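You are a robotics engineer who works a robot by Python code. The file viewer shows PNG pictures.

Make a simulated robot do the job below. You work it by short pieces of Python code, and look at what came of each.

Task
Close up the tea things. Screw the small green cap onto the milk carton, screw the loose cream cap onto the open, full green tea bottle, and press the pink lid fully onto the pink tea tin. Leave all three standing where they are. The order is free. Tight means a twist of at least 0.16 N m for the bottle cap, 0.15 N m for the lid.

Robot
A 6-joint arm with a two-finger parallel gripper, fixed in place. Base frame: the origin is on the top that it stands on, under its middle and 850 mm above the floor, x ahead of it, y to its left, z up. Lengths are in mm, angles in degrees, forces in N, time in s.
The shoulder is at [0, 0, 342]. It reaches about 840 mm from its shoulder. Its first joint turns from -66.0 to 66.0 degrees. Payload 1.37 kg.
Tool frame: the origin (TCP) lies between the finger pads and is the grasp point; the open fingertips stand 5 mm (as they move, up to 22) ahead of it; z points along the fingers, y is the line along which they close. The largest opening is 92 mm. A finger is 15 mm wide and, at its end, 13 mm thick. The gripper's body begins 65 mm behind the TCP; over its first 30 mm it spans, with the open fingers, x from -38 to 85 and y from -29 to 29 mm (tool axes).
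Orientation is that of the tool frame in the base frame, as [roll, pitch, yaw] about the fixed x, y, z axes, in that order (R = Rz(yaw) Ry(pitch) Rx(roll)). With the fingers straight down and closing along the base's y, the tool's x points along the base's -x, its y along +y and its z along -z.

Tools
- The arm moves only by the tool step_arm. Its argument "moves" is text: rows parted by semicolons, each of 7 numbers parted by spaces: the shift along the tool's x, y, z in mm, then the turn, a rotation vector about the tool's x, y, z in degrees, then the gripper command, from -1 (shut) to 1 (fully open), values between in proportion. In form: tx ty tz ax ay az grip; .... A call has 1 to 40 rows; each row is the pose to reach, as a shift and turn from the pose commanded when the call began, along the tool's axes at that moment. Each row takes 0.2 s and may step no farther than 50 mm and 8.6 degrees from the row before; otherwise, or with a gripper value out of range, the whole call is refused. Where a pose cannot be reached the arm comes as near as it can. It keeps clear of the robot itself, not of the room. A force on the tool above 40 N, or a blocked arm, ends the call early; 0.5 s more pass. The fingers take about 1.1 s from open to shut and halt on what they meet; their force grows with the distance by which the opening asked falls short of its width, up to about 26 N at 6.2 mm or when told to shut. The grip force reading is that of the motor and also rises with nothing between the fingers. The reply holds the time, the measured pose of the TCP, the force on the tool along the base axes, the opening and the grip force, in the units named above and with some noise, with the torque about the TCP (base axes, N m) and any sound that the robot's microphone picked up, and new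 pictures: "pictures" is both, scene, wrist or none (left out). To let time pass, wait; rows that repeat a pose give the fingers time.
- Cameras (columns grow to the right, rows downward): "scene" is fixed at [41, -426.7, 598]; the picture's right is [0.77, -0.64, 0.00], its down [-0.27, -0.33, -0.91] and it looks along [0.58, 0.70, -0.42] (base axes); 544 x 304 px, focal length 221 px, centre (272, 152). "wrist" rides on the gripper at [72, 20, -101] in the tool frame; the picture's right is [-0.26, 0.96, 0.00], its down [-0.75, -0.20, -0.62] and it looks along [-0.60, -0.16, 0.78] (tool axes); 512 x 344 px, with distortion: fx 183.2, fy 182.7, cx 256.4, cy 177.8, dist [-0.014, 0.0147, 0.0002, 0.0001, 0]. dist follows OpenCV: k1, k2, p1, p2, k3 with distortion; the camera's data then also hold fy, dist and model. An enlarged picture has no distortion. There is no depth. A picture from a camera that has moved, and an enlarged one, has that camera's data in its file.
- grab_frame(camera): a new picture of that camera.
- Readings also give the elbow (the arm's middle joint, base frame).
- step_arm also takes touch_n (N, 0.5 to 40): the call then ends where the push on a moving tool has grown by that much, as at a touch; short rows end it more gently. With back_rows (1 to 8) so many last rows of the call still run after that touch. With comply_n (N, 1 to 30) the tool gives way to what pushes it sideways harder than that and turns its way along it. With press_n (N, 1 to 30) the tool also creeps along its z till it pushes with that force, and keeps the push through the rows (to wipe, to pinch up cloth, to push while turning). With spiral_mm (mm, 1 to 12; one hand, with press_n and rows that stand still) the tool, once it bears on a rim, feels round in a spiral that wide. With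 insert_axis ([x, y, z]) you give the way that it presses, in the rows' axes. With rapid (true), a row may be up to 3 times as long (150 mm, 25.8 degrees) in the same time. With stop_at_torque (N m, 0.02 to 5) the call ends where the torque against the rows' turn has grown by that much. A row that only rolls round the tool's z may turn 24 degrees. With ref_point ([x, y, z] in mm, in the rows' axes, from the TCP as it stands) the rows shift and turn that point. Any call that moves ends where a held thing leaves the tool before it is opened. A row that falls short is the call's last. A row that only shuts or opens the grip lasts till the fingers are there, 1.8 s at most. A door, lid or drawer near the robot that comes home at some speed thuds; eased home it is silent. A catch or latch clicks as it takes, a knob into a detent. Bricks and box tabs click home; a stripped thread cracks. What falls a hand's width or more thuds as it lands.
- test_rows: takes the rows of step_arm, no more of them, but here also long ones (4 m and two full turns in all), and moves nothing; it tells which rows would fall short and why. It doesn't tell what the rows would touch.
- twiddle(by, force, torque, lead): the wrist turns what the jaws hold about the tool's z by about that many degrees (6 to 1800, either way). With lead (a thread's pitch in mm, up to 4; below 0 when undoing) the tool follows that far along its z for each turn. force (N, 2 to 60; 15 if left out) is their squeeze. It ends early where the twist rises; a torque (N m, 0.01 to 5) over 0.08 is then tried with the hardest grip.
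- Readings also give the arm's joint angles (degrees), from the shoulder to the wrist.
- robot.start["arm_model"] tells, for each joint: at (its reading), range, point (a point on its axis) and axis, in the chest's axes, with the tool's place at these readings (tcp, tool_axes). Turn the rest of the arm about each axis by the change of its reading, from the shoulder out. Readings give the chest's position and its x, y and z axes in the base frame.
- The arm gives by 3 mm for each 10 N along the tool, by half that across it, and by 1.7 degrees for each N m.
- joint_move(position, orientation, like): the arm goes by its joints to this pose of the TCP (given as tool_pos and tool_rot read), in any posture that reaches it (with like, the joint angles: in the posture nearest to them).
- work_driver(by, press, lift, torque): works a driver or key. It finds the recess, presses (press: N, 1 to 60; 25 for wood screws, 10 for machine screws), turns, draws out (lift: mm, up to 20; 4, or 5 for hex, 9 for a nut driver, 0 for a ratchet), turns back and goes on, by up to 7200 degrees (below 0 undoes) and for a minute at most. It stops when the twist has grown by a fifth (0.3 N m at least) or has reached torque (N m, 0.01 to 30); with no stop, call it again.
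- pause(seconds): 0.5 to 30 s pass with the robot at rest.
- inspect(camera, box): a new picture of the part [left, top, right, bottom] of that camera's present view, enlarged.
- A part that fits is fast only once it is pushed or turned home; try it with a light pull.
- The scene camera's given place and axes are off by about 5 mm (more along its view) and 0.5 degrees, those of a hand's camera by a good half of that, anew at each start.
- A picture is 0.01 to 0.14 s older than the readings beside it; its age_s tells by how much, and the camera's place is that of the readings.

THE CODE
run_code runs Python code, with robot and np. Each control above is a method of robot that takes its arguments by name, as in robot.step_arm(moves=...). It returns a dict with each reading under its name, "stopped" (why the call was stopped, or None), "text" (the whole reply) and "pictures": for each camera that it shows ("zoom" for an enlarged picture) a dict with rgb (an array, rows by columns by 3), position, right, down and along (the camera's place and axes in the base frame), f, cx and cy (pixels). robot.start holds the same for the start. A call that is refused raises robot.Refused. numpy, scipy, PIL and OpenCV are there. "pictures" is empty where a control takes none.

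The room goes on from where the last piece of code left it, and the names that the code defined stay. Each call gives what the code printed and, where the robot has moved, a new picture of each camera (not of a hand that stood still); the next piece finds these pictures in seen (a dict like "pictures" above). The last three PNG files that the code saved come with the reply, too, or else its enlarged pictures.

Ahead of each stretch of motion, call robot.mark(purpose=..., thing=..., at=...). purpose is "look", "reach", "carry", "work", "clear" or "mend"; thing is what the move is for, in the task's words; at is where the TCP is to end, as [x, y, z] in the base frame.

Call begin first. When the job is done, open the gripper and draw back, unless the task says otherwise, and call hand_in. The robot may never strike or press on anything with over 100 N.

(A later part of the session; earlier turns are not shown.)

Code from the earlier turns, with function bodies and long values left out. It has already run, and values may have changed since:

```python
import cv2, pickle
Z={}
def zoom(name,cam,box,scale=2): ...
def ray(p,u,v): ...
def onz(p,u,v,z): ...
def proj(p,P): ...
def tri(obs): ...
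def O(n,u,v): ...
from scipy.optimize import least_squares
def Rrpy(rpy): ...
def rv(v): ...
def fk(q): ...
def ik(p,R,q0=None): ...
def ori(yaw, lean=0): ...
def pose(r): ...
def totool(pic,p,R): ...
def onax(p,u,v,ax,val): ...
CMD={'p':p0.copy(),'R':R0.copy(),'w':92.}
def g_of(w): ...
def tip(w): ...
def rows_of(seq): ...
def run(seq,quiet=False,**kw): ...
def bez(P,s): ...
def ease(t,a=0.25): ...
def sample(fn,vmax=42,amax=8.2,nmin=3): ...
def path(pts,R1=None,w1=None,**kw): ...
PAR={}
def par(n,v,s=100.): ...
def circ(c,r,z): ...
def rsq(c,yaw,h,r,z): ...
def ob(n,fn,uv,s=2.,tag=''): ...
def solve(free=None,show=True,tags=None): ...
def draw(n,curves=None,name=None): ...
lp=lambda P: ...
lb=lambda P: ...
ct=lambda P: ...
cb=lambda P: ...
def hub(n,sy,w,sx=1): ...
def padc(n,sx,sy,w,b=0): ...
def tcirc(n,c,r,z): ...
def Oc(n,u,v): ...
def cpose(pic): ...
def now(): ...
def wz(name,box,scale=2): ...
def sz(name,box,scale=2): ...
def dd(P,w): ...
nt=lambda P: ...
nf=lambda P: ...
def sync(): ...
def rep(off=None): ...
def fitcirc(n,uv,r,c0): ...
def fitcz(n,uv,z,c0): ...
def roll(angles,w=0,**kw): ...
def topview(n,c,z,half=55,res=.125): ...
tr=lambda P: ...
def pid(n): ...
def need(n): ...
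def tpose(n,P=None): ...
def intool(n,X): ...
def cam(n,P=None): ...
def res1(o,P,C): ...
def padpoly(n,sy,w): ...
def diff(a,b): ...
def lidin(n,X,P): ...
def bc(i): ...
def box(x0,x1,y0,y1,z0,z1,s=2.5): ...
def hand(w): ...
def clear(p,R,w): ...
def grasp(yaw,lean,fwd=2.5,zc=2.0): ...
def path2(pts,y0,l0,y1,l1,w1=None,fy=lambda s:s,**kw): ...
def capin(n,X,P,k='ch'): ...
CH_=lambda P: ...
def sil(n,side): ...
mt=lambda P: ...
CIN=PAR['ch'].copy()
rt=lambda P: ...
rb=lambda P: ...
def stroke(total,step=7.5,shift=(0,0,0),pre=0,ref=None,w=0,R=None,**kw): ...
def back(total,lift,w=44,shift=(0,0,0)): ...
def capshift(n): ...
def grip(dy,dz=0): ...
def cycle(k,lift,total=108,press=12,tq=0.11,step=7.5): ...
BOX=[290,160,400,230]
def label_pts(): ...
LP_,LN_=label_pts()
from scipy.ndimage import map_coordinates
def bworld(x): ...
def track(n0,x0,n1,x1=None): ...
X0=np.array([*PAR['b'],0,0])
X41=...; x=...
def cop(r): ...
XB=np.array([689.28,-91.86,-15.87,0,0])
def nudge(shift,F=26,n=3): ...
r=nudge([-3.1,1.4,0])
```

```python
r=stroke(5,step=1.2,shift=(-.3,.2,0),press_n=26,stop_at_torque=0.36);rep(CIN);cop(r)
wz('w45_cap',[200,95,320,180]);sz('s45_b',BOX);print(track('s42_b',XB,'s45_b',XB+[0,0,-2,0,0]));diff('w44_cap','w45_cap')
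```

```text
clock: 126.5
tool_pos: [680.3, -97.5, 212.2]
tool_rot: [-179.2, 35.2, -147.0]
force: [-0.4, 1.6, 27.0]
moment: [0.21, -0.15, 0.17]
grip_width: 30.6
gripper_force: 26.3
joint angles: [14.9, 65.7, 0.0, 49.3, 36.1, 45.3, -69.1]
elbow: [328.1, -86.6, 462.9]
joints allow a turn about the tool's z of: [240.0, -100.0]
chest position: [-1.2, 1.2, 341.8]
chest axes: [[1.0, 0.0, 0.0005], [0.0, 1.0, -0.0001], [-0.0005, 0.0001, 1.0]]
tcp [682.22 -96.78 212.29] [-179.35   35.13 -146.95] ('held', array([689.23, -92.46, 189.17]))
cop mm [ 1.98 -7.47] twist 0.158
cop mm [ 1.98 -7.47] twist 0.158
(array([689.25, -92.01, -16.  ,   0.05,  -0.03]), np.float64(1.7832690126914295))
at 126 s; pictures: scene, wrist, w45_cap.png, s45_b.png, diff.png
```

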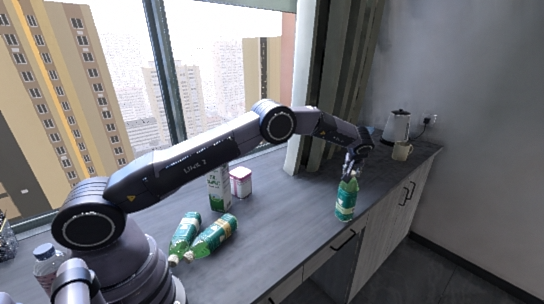

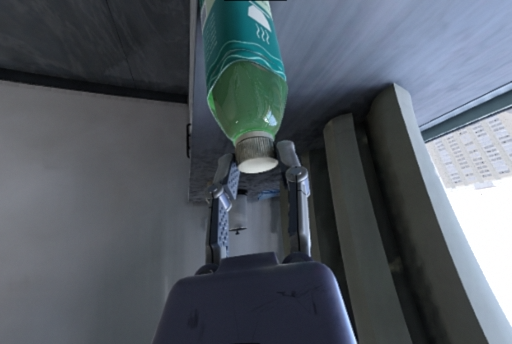

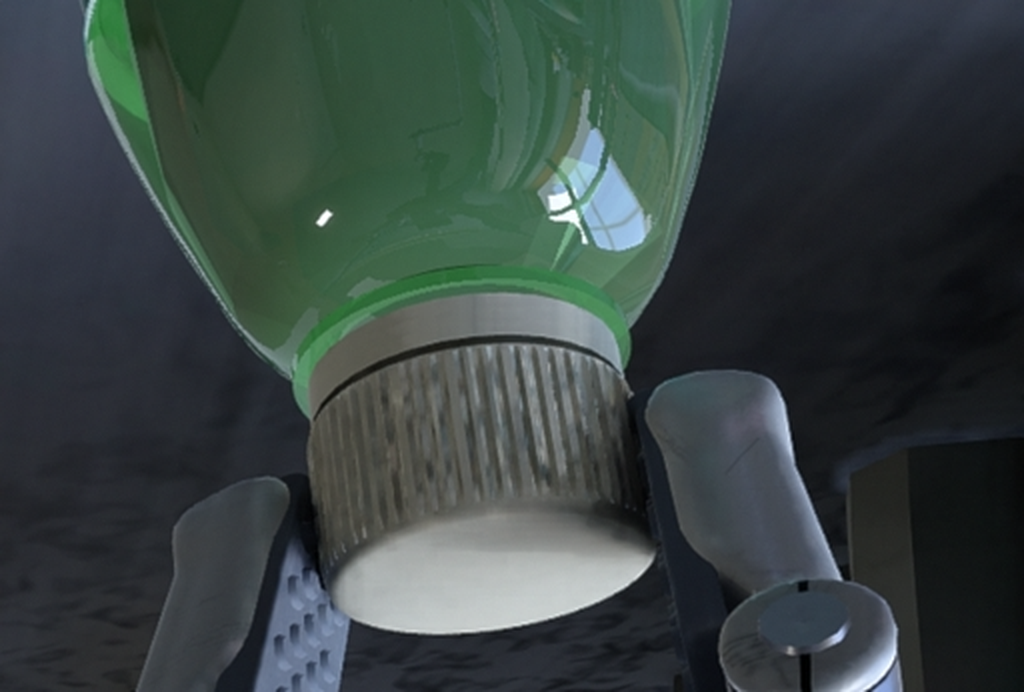

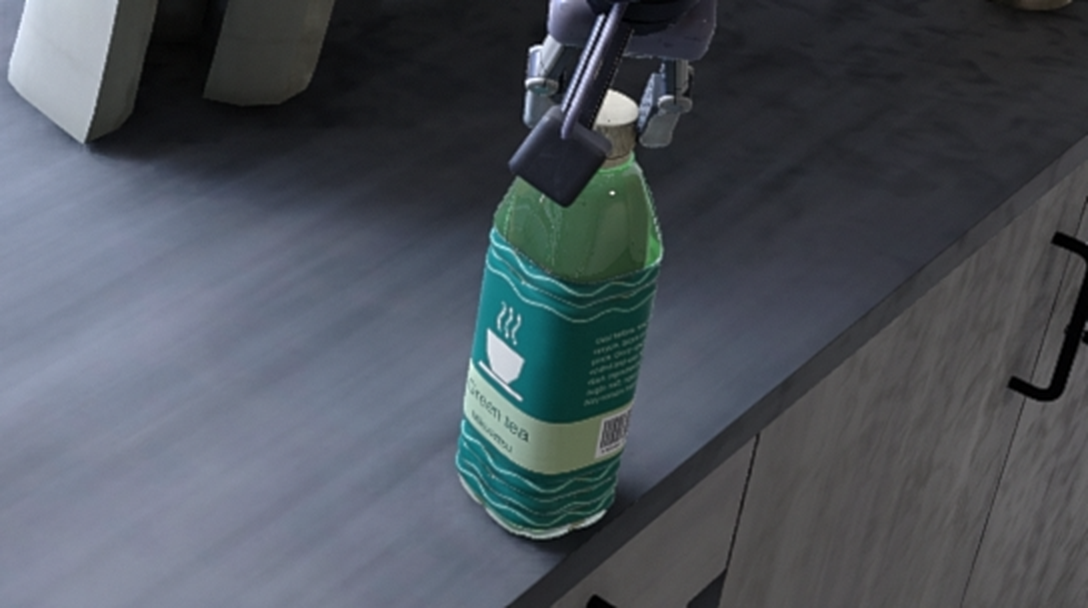

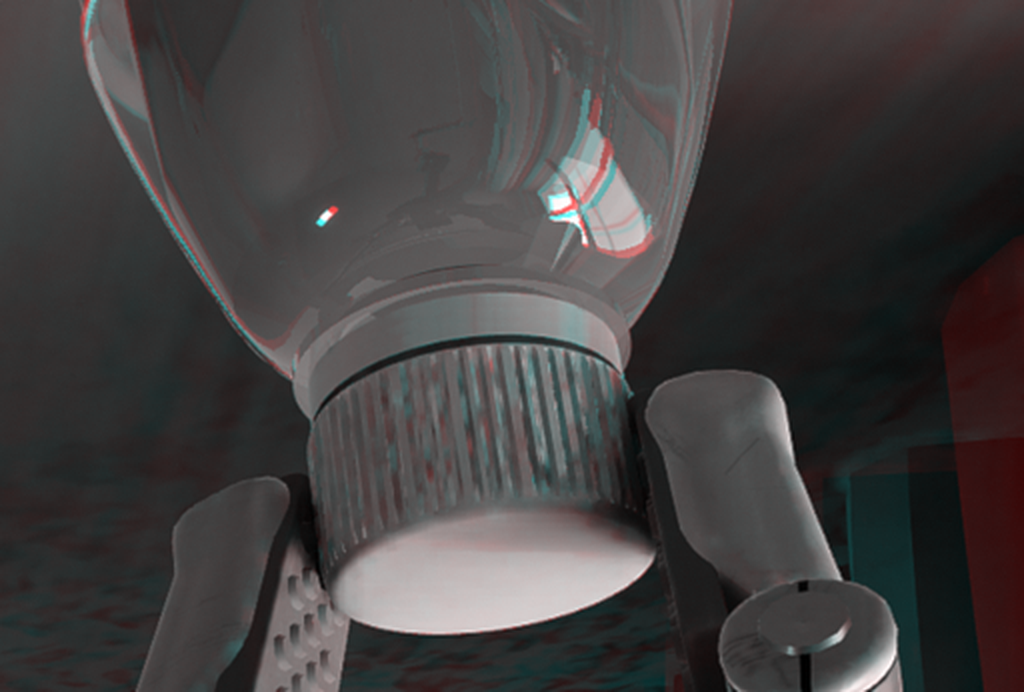

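```python
r=stroke(8,step=1.5,shift=(0.1,.3,0),press_n=26,stop_at_torque=0.16);rep(CIN);cop(r)
wz('w46_cap',[200,95,320,180]);sz('s46_b',BOX);print(track('s42_b',XB,'s46_b',XB+[0,0,-2,0,0]));diff('w45_cap','w46_cap')
```

```text
clock: 128.1
tool_pos: [681.6, -96.2, 210.8]
tool_rot: [-179.5, 35.2, -155.4]
force: [-0.4, 0.3, 26.4]
moment: [0.16, -0.19, 0.27]
grip_width: 30.6
gripper_force: 25.7
joint angles: [13.7, 63.1, 0.0, 55.2, 34.7, 37.7, -61.5]
elbow: [324.9, -78.6, 477.5]
joints allow a turn about the tool's z of: [230.0, -110.0]
chest position: [-1.2, 1.2, 341.8]
chest axes: [[1.0, 0.0, 0.0005], [0.0, 1.0, -0.0001], [-0.0005, 0.0001, 1.0]]
tcp [681.59 -96.34 211.4 ] [-179.39   35.14 -155.32] ('held', array([689.15, -93.06, 188.28]))
cop mm [2.96 0.35] twist 0.267
cop mm [2.96 0.35] twist 0.267
(array([689.39, -92.28, -16.97,   0.03,  -0.01]), np.float64(1.7340423878728861))
at 128 s; pictures: scene, wrist, w46_cap.png, s46_b.png, diff.png
```

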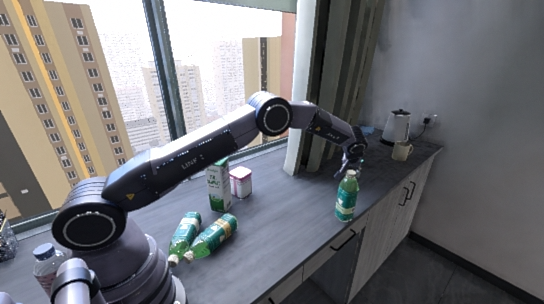

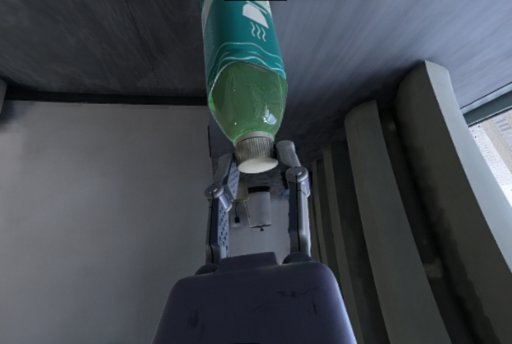

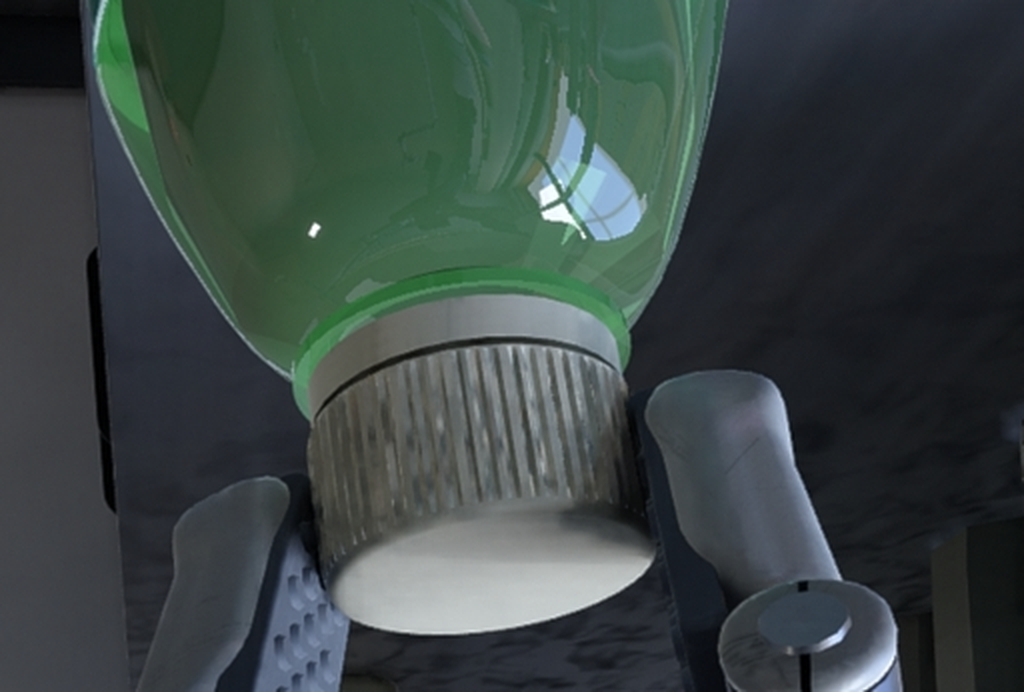

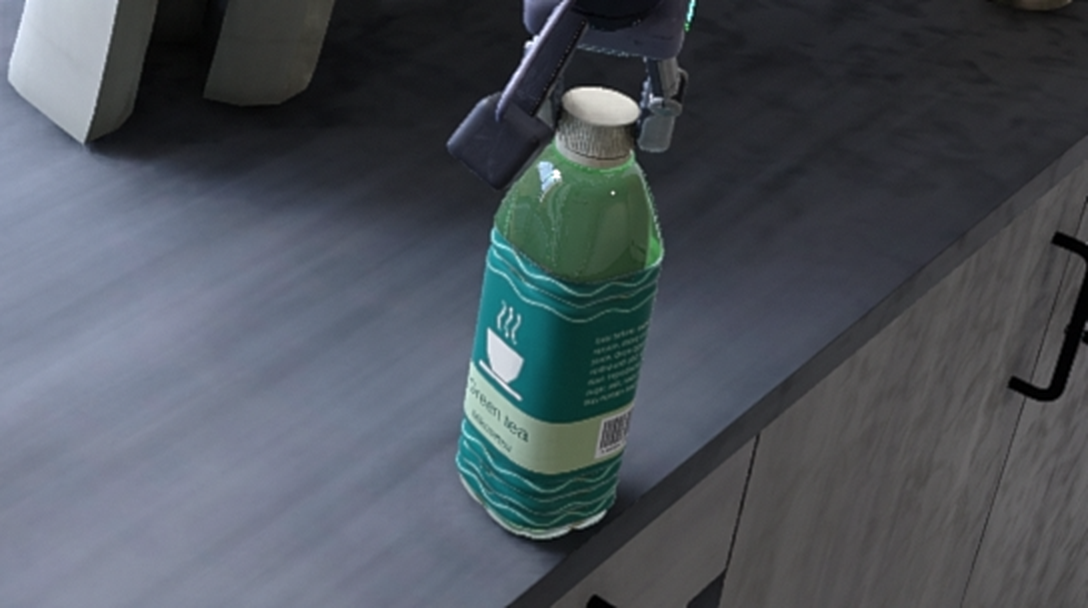

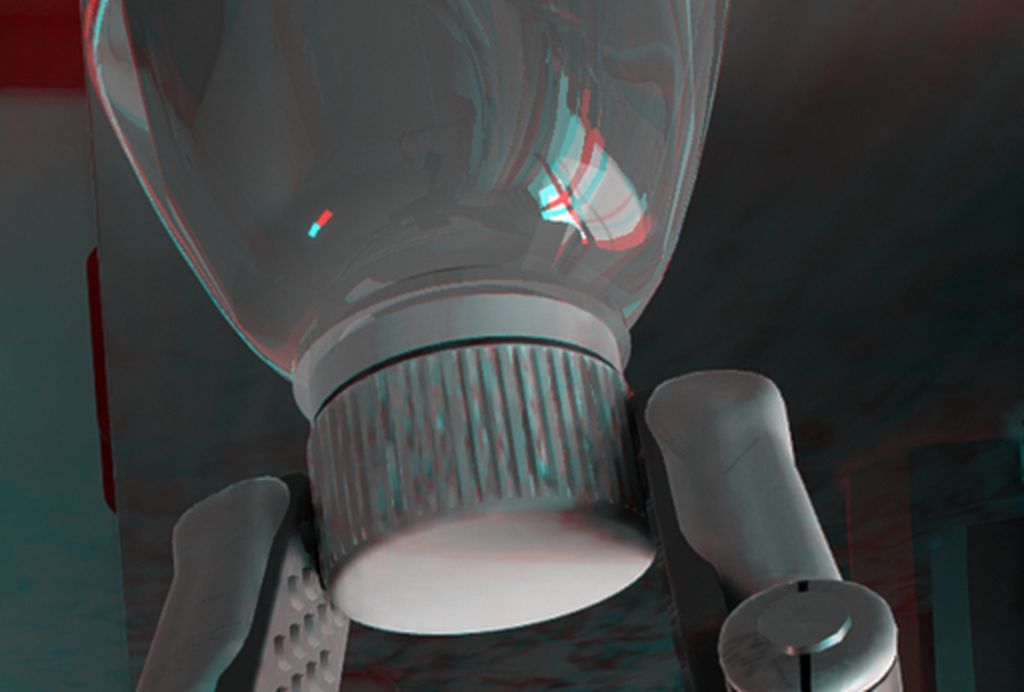

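```python
robot.mark(purpose='clear',thing='cream cap',at=[580,-125,340])
R=CMD['R'];dn=R.T@np.array([0,0,-1.]);sh=R.T@np.array([3.0,-1.0,0])
r=robot.step_arm(moves='; '.join('%.3f %.3f %.3f 0 0 0 -1'%tuple(sh*s-dn*13.5*s) for s in (.3,.7,1)));print(r['text']);rep(CIN)
sz('s47_b',BOX);print(track('s42_b',XB,'s47_b',XB+[0,0,-1,0,0]))
```

```text
clock: 128.9
tool_pos: [681.7, -95.8, 212.2]
tool_rot: [-180.0, 34.2, -156.0]
force: [-0.8, 0.7, 4.8]
moment: [0.12, -0.11, 0.08]
grip_width: 30.6
gripper_force: 25.3
joint angles: [13.5, 63.7, 0.0, 53.4, 32.7, 39.3, -58.9]
elbow: [324.3, -78.6, 472.9]
joints allow a turn about the tool's z of: [230.0, -110.0]
chest position: [-1.1, 1.2, 341.8]
chest axes: [[1.0, 0.0, 0.0001], [0.0, 1.0, 0.0], [-0.0001, 0.0, 1.0]]
tcp [682.86 -96.   213.38] [-179.96   34.13 -155.98] ('held', array([689.99, -92.76, 190.12]))
(array([689.48, -92.05, -17.37,   0.03,   0.2 ]), np.float64(1.8842831238914708))
at 129 s; pictures: scene, wrist, s47_b.png
```

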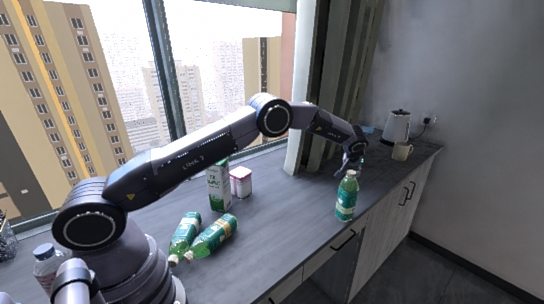

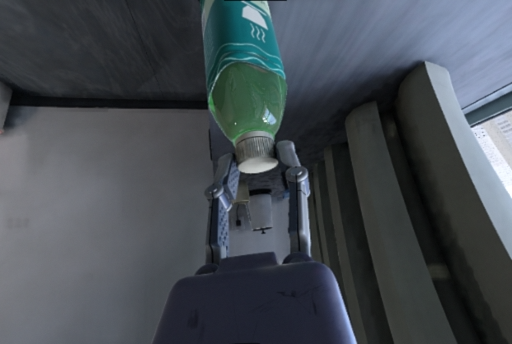

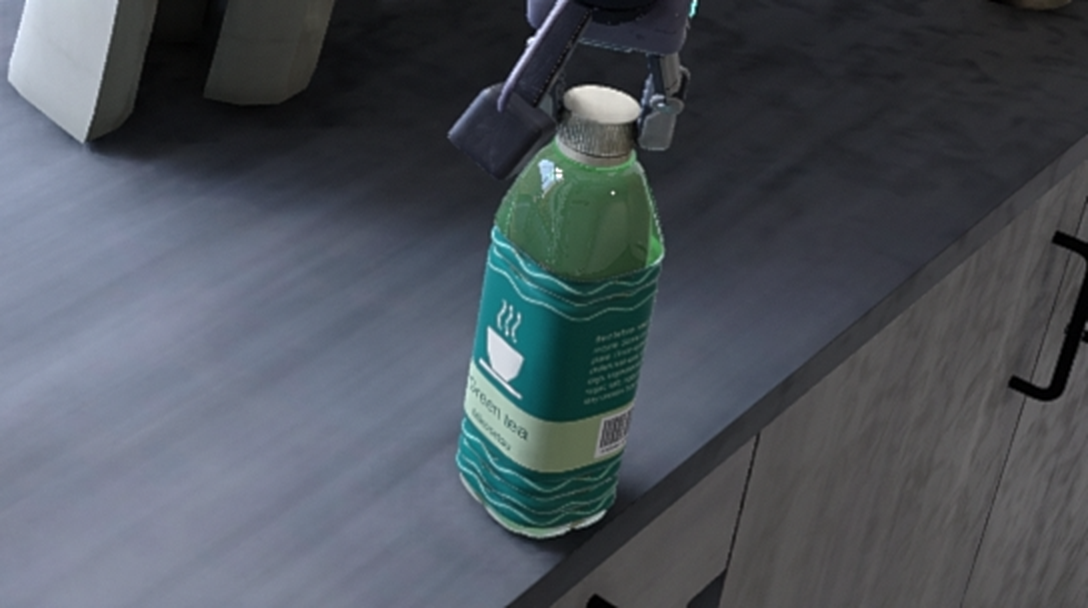

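```python
sync();CMD['w']=0;p=CMD['p'].copy();R=CMD['R'].copy()
p1=p+[0,0,2.5];P=[p1,p1-R[:,2]*60+[0,0,15],np.array([580,-125,340.])]
seq=[(p1,R,0),(p1,R,52)]+sample(lambda s:(bez(P,s),R,52+40*min(1,s*1.6)),vmax=32)
assert 'every row' in robot.test_rows(moves=rows_of(seq))['text']
r=run(seq)
sz('s48_b',BOX);print(track('s42_b',XB,'s48_b',XB+[0,0,-1,0,0]))
sz('s48_c',[185,148,275,198]);sz('s48_all',[150,140,380,280])
```

```text
clock: 131.7
tool_pos: [579.7, -123.8, 337.6]
tool_rot: [179.8, 33.7, -156.1]
force: [-0.1, 0.5, 0.4]
moment: [-0.02, 0.02, 0.0]
grip_width: 91.8
gripper_force: 0.1
joint angles: [19.2, 38.4, 0.0, 79.6, 35.0, 41.7, -65.5]
elbow: [235.4, -77.4, 603.2]
joints allow a turn about the tool's z of: [230.0, -100.0]
chest position: [-1.1, 1.2, 341.8]
chest axes: [[1.0, 0.0, 0.0], [0.0, 1.0, 0.0], [0.0, 0.0, 1.0]]
(array([689.44, -92.07, -17.37,  -0.01,  -0.  ]), np.float64(2.1289116163194794))
at 132 s; pictures: scene, wrist, s48_b.png, s48_c.png, s48_all.png
```

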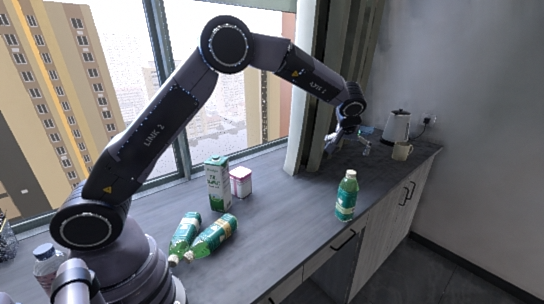

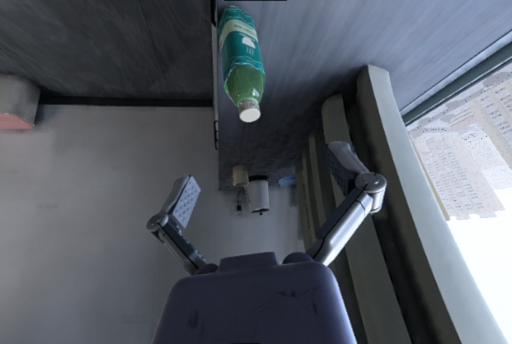

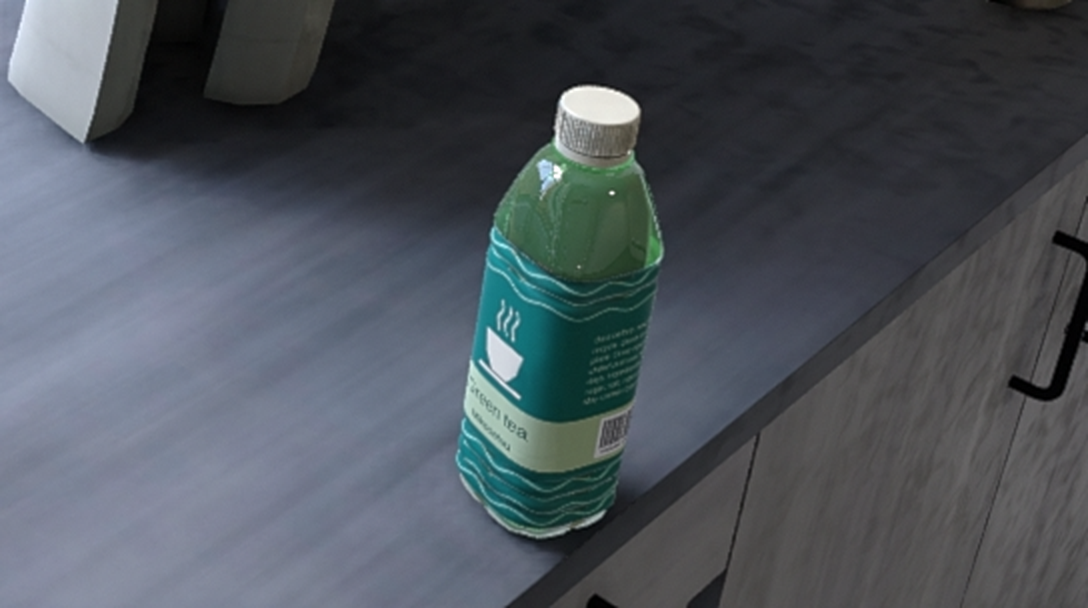

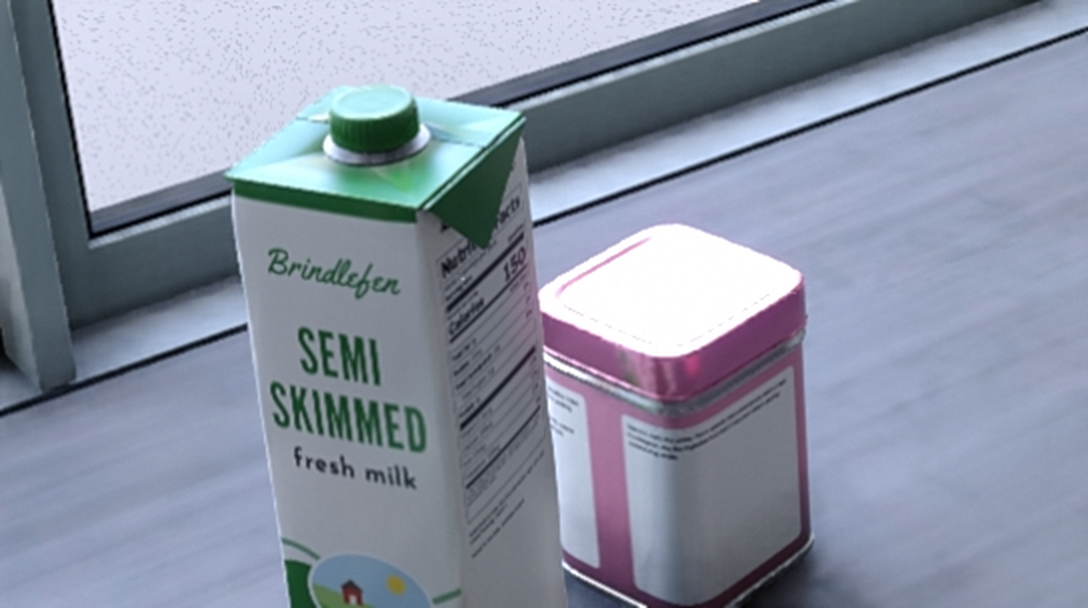

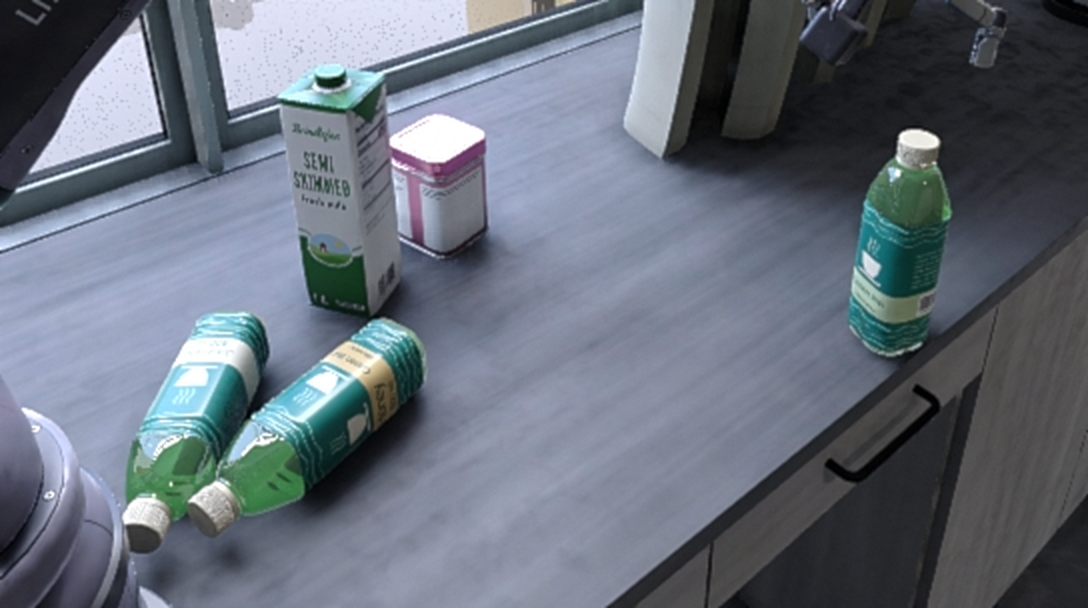

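Request:
hand_in()

```text
Handed in.
```

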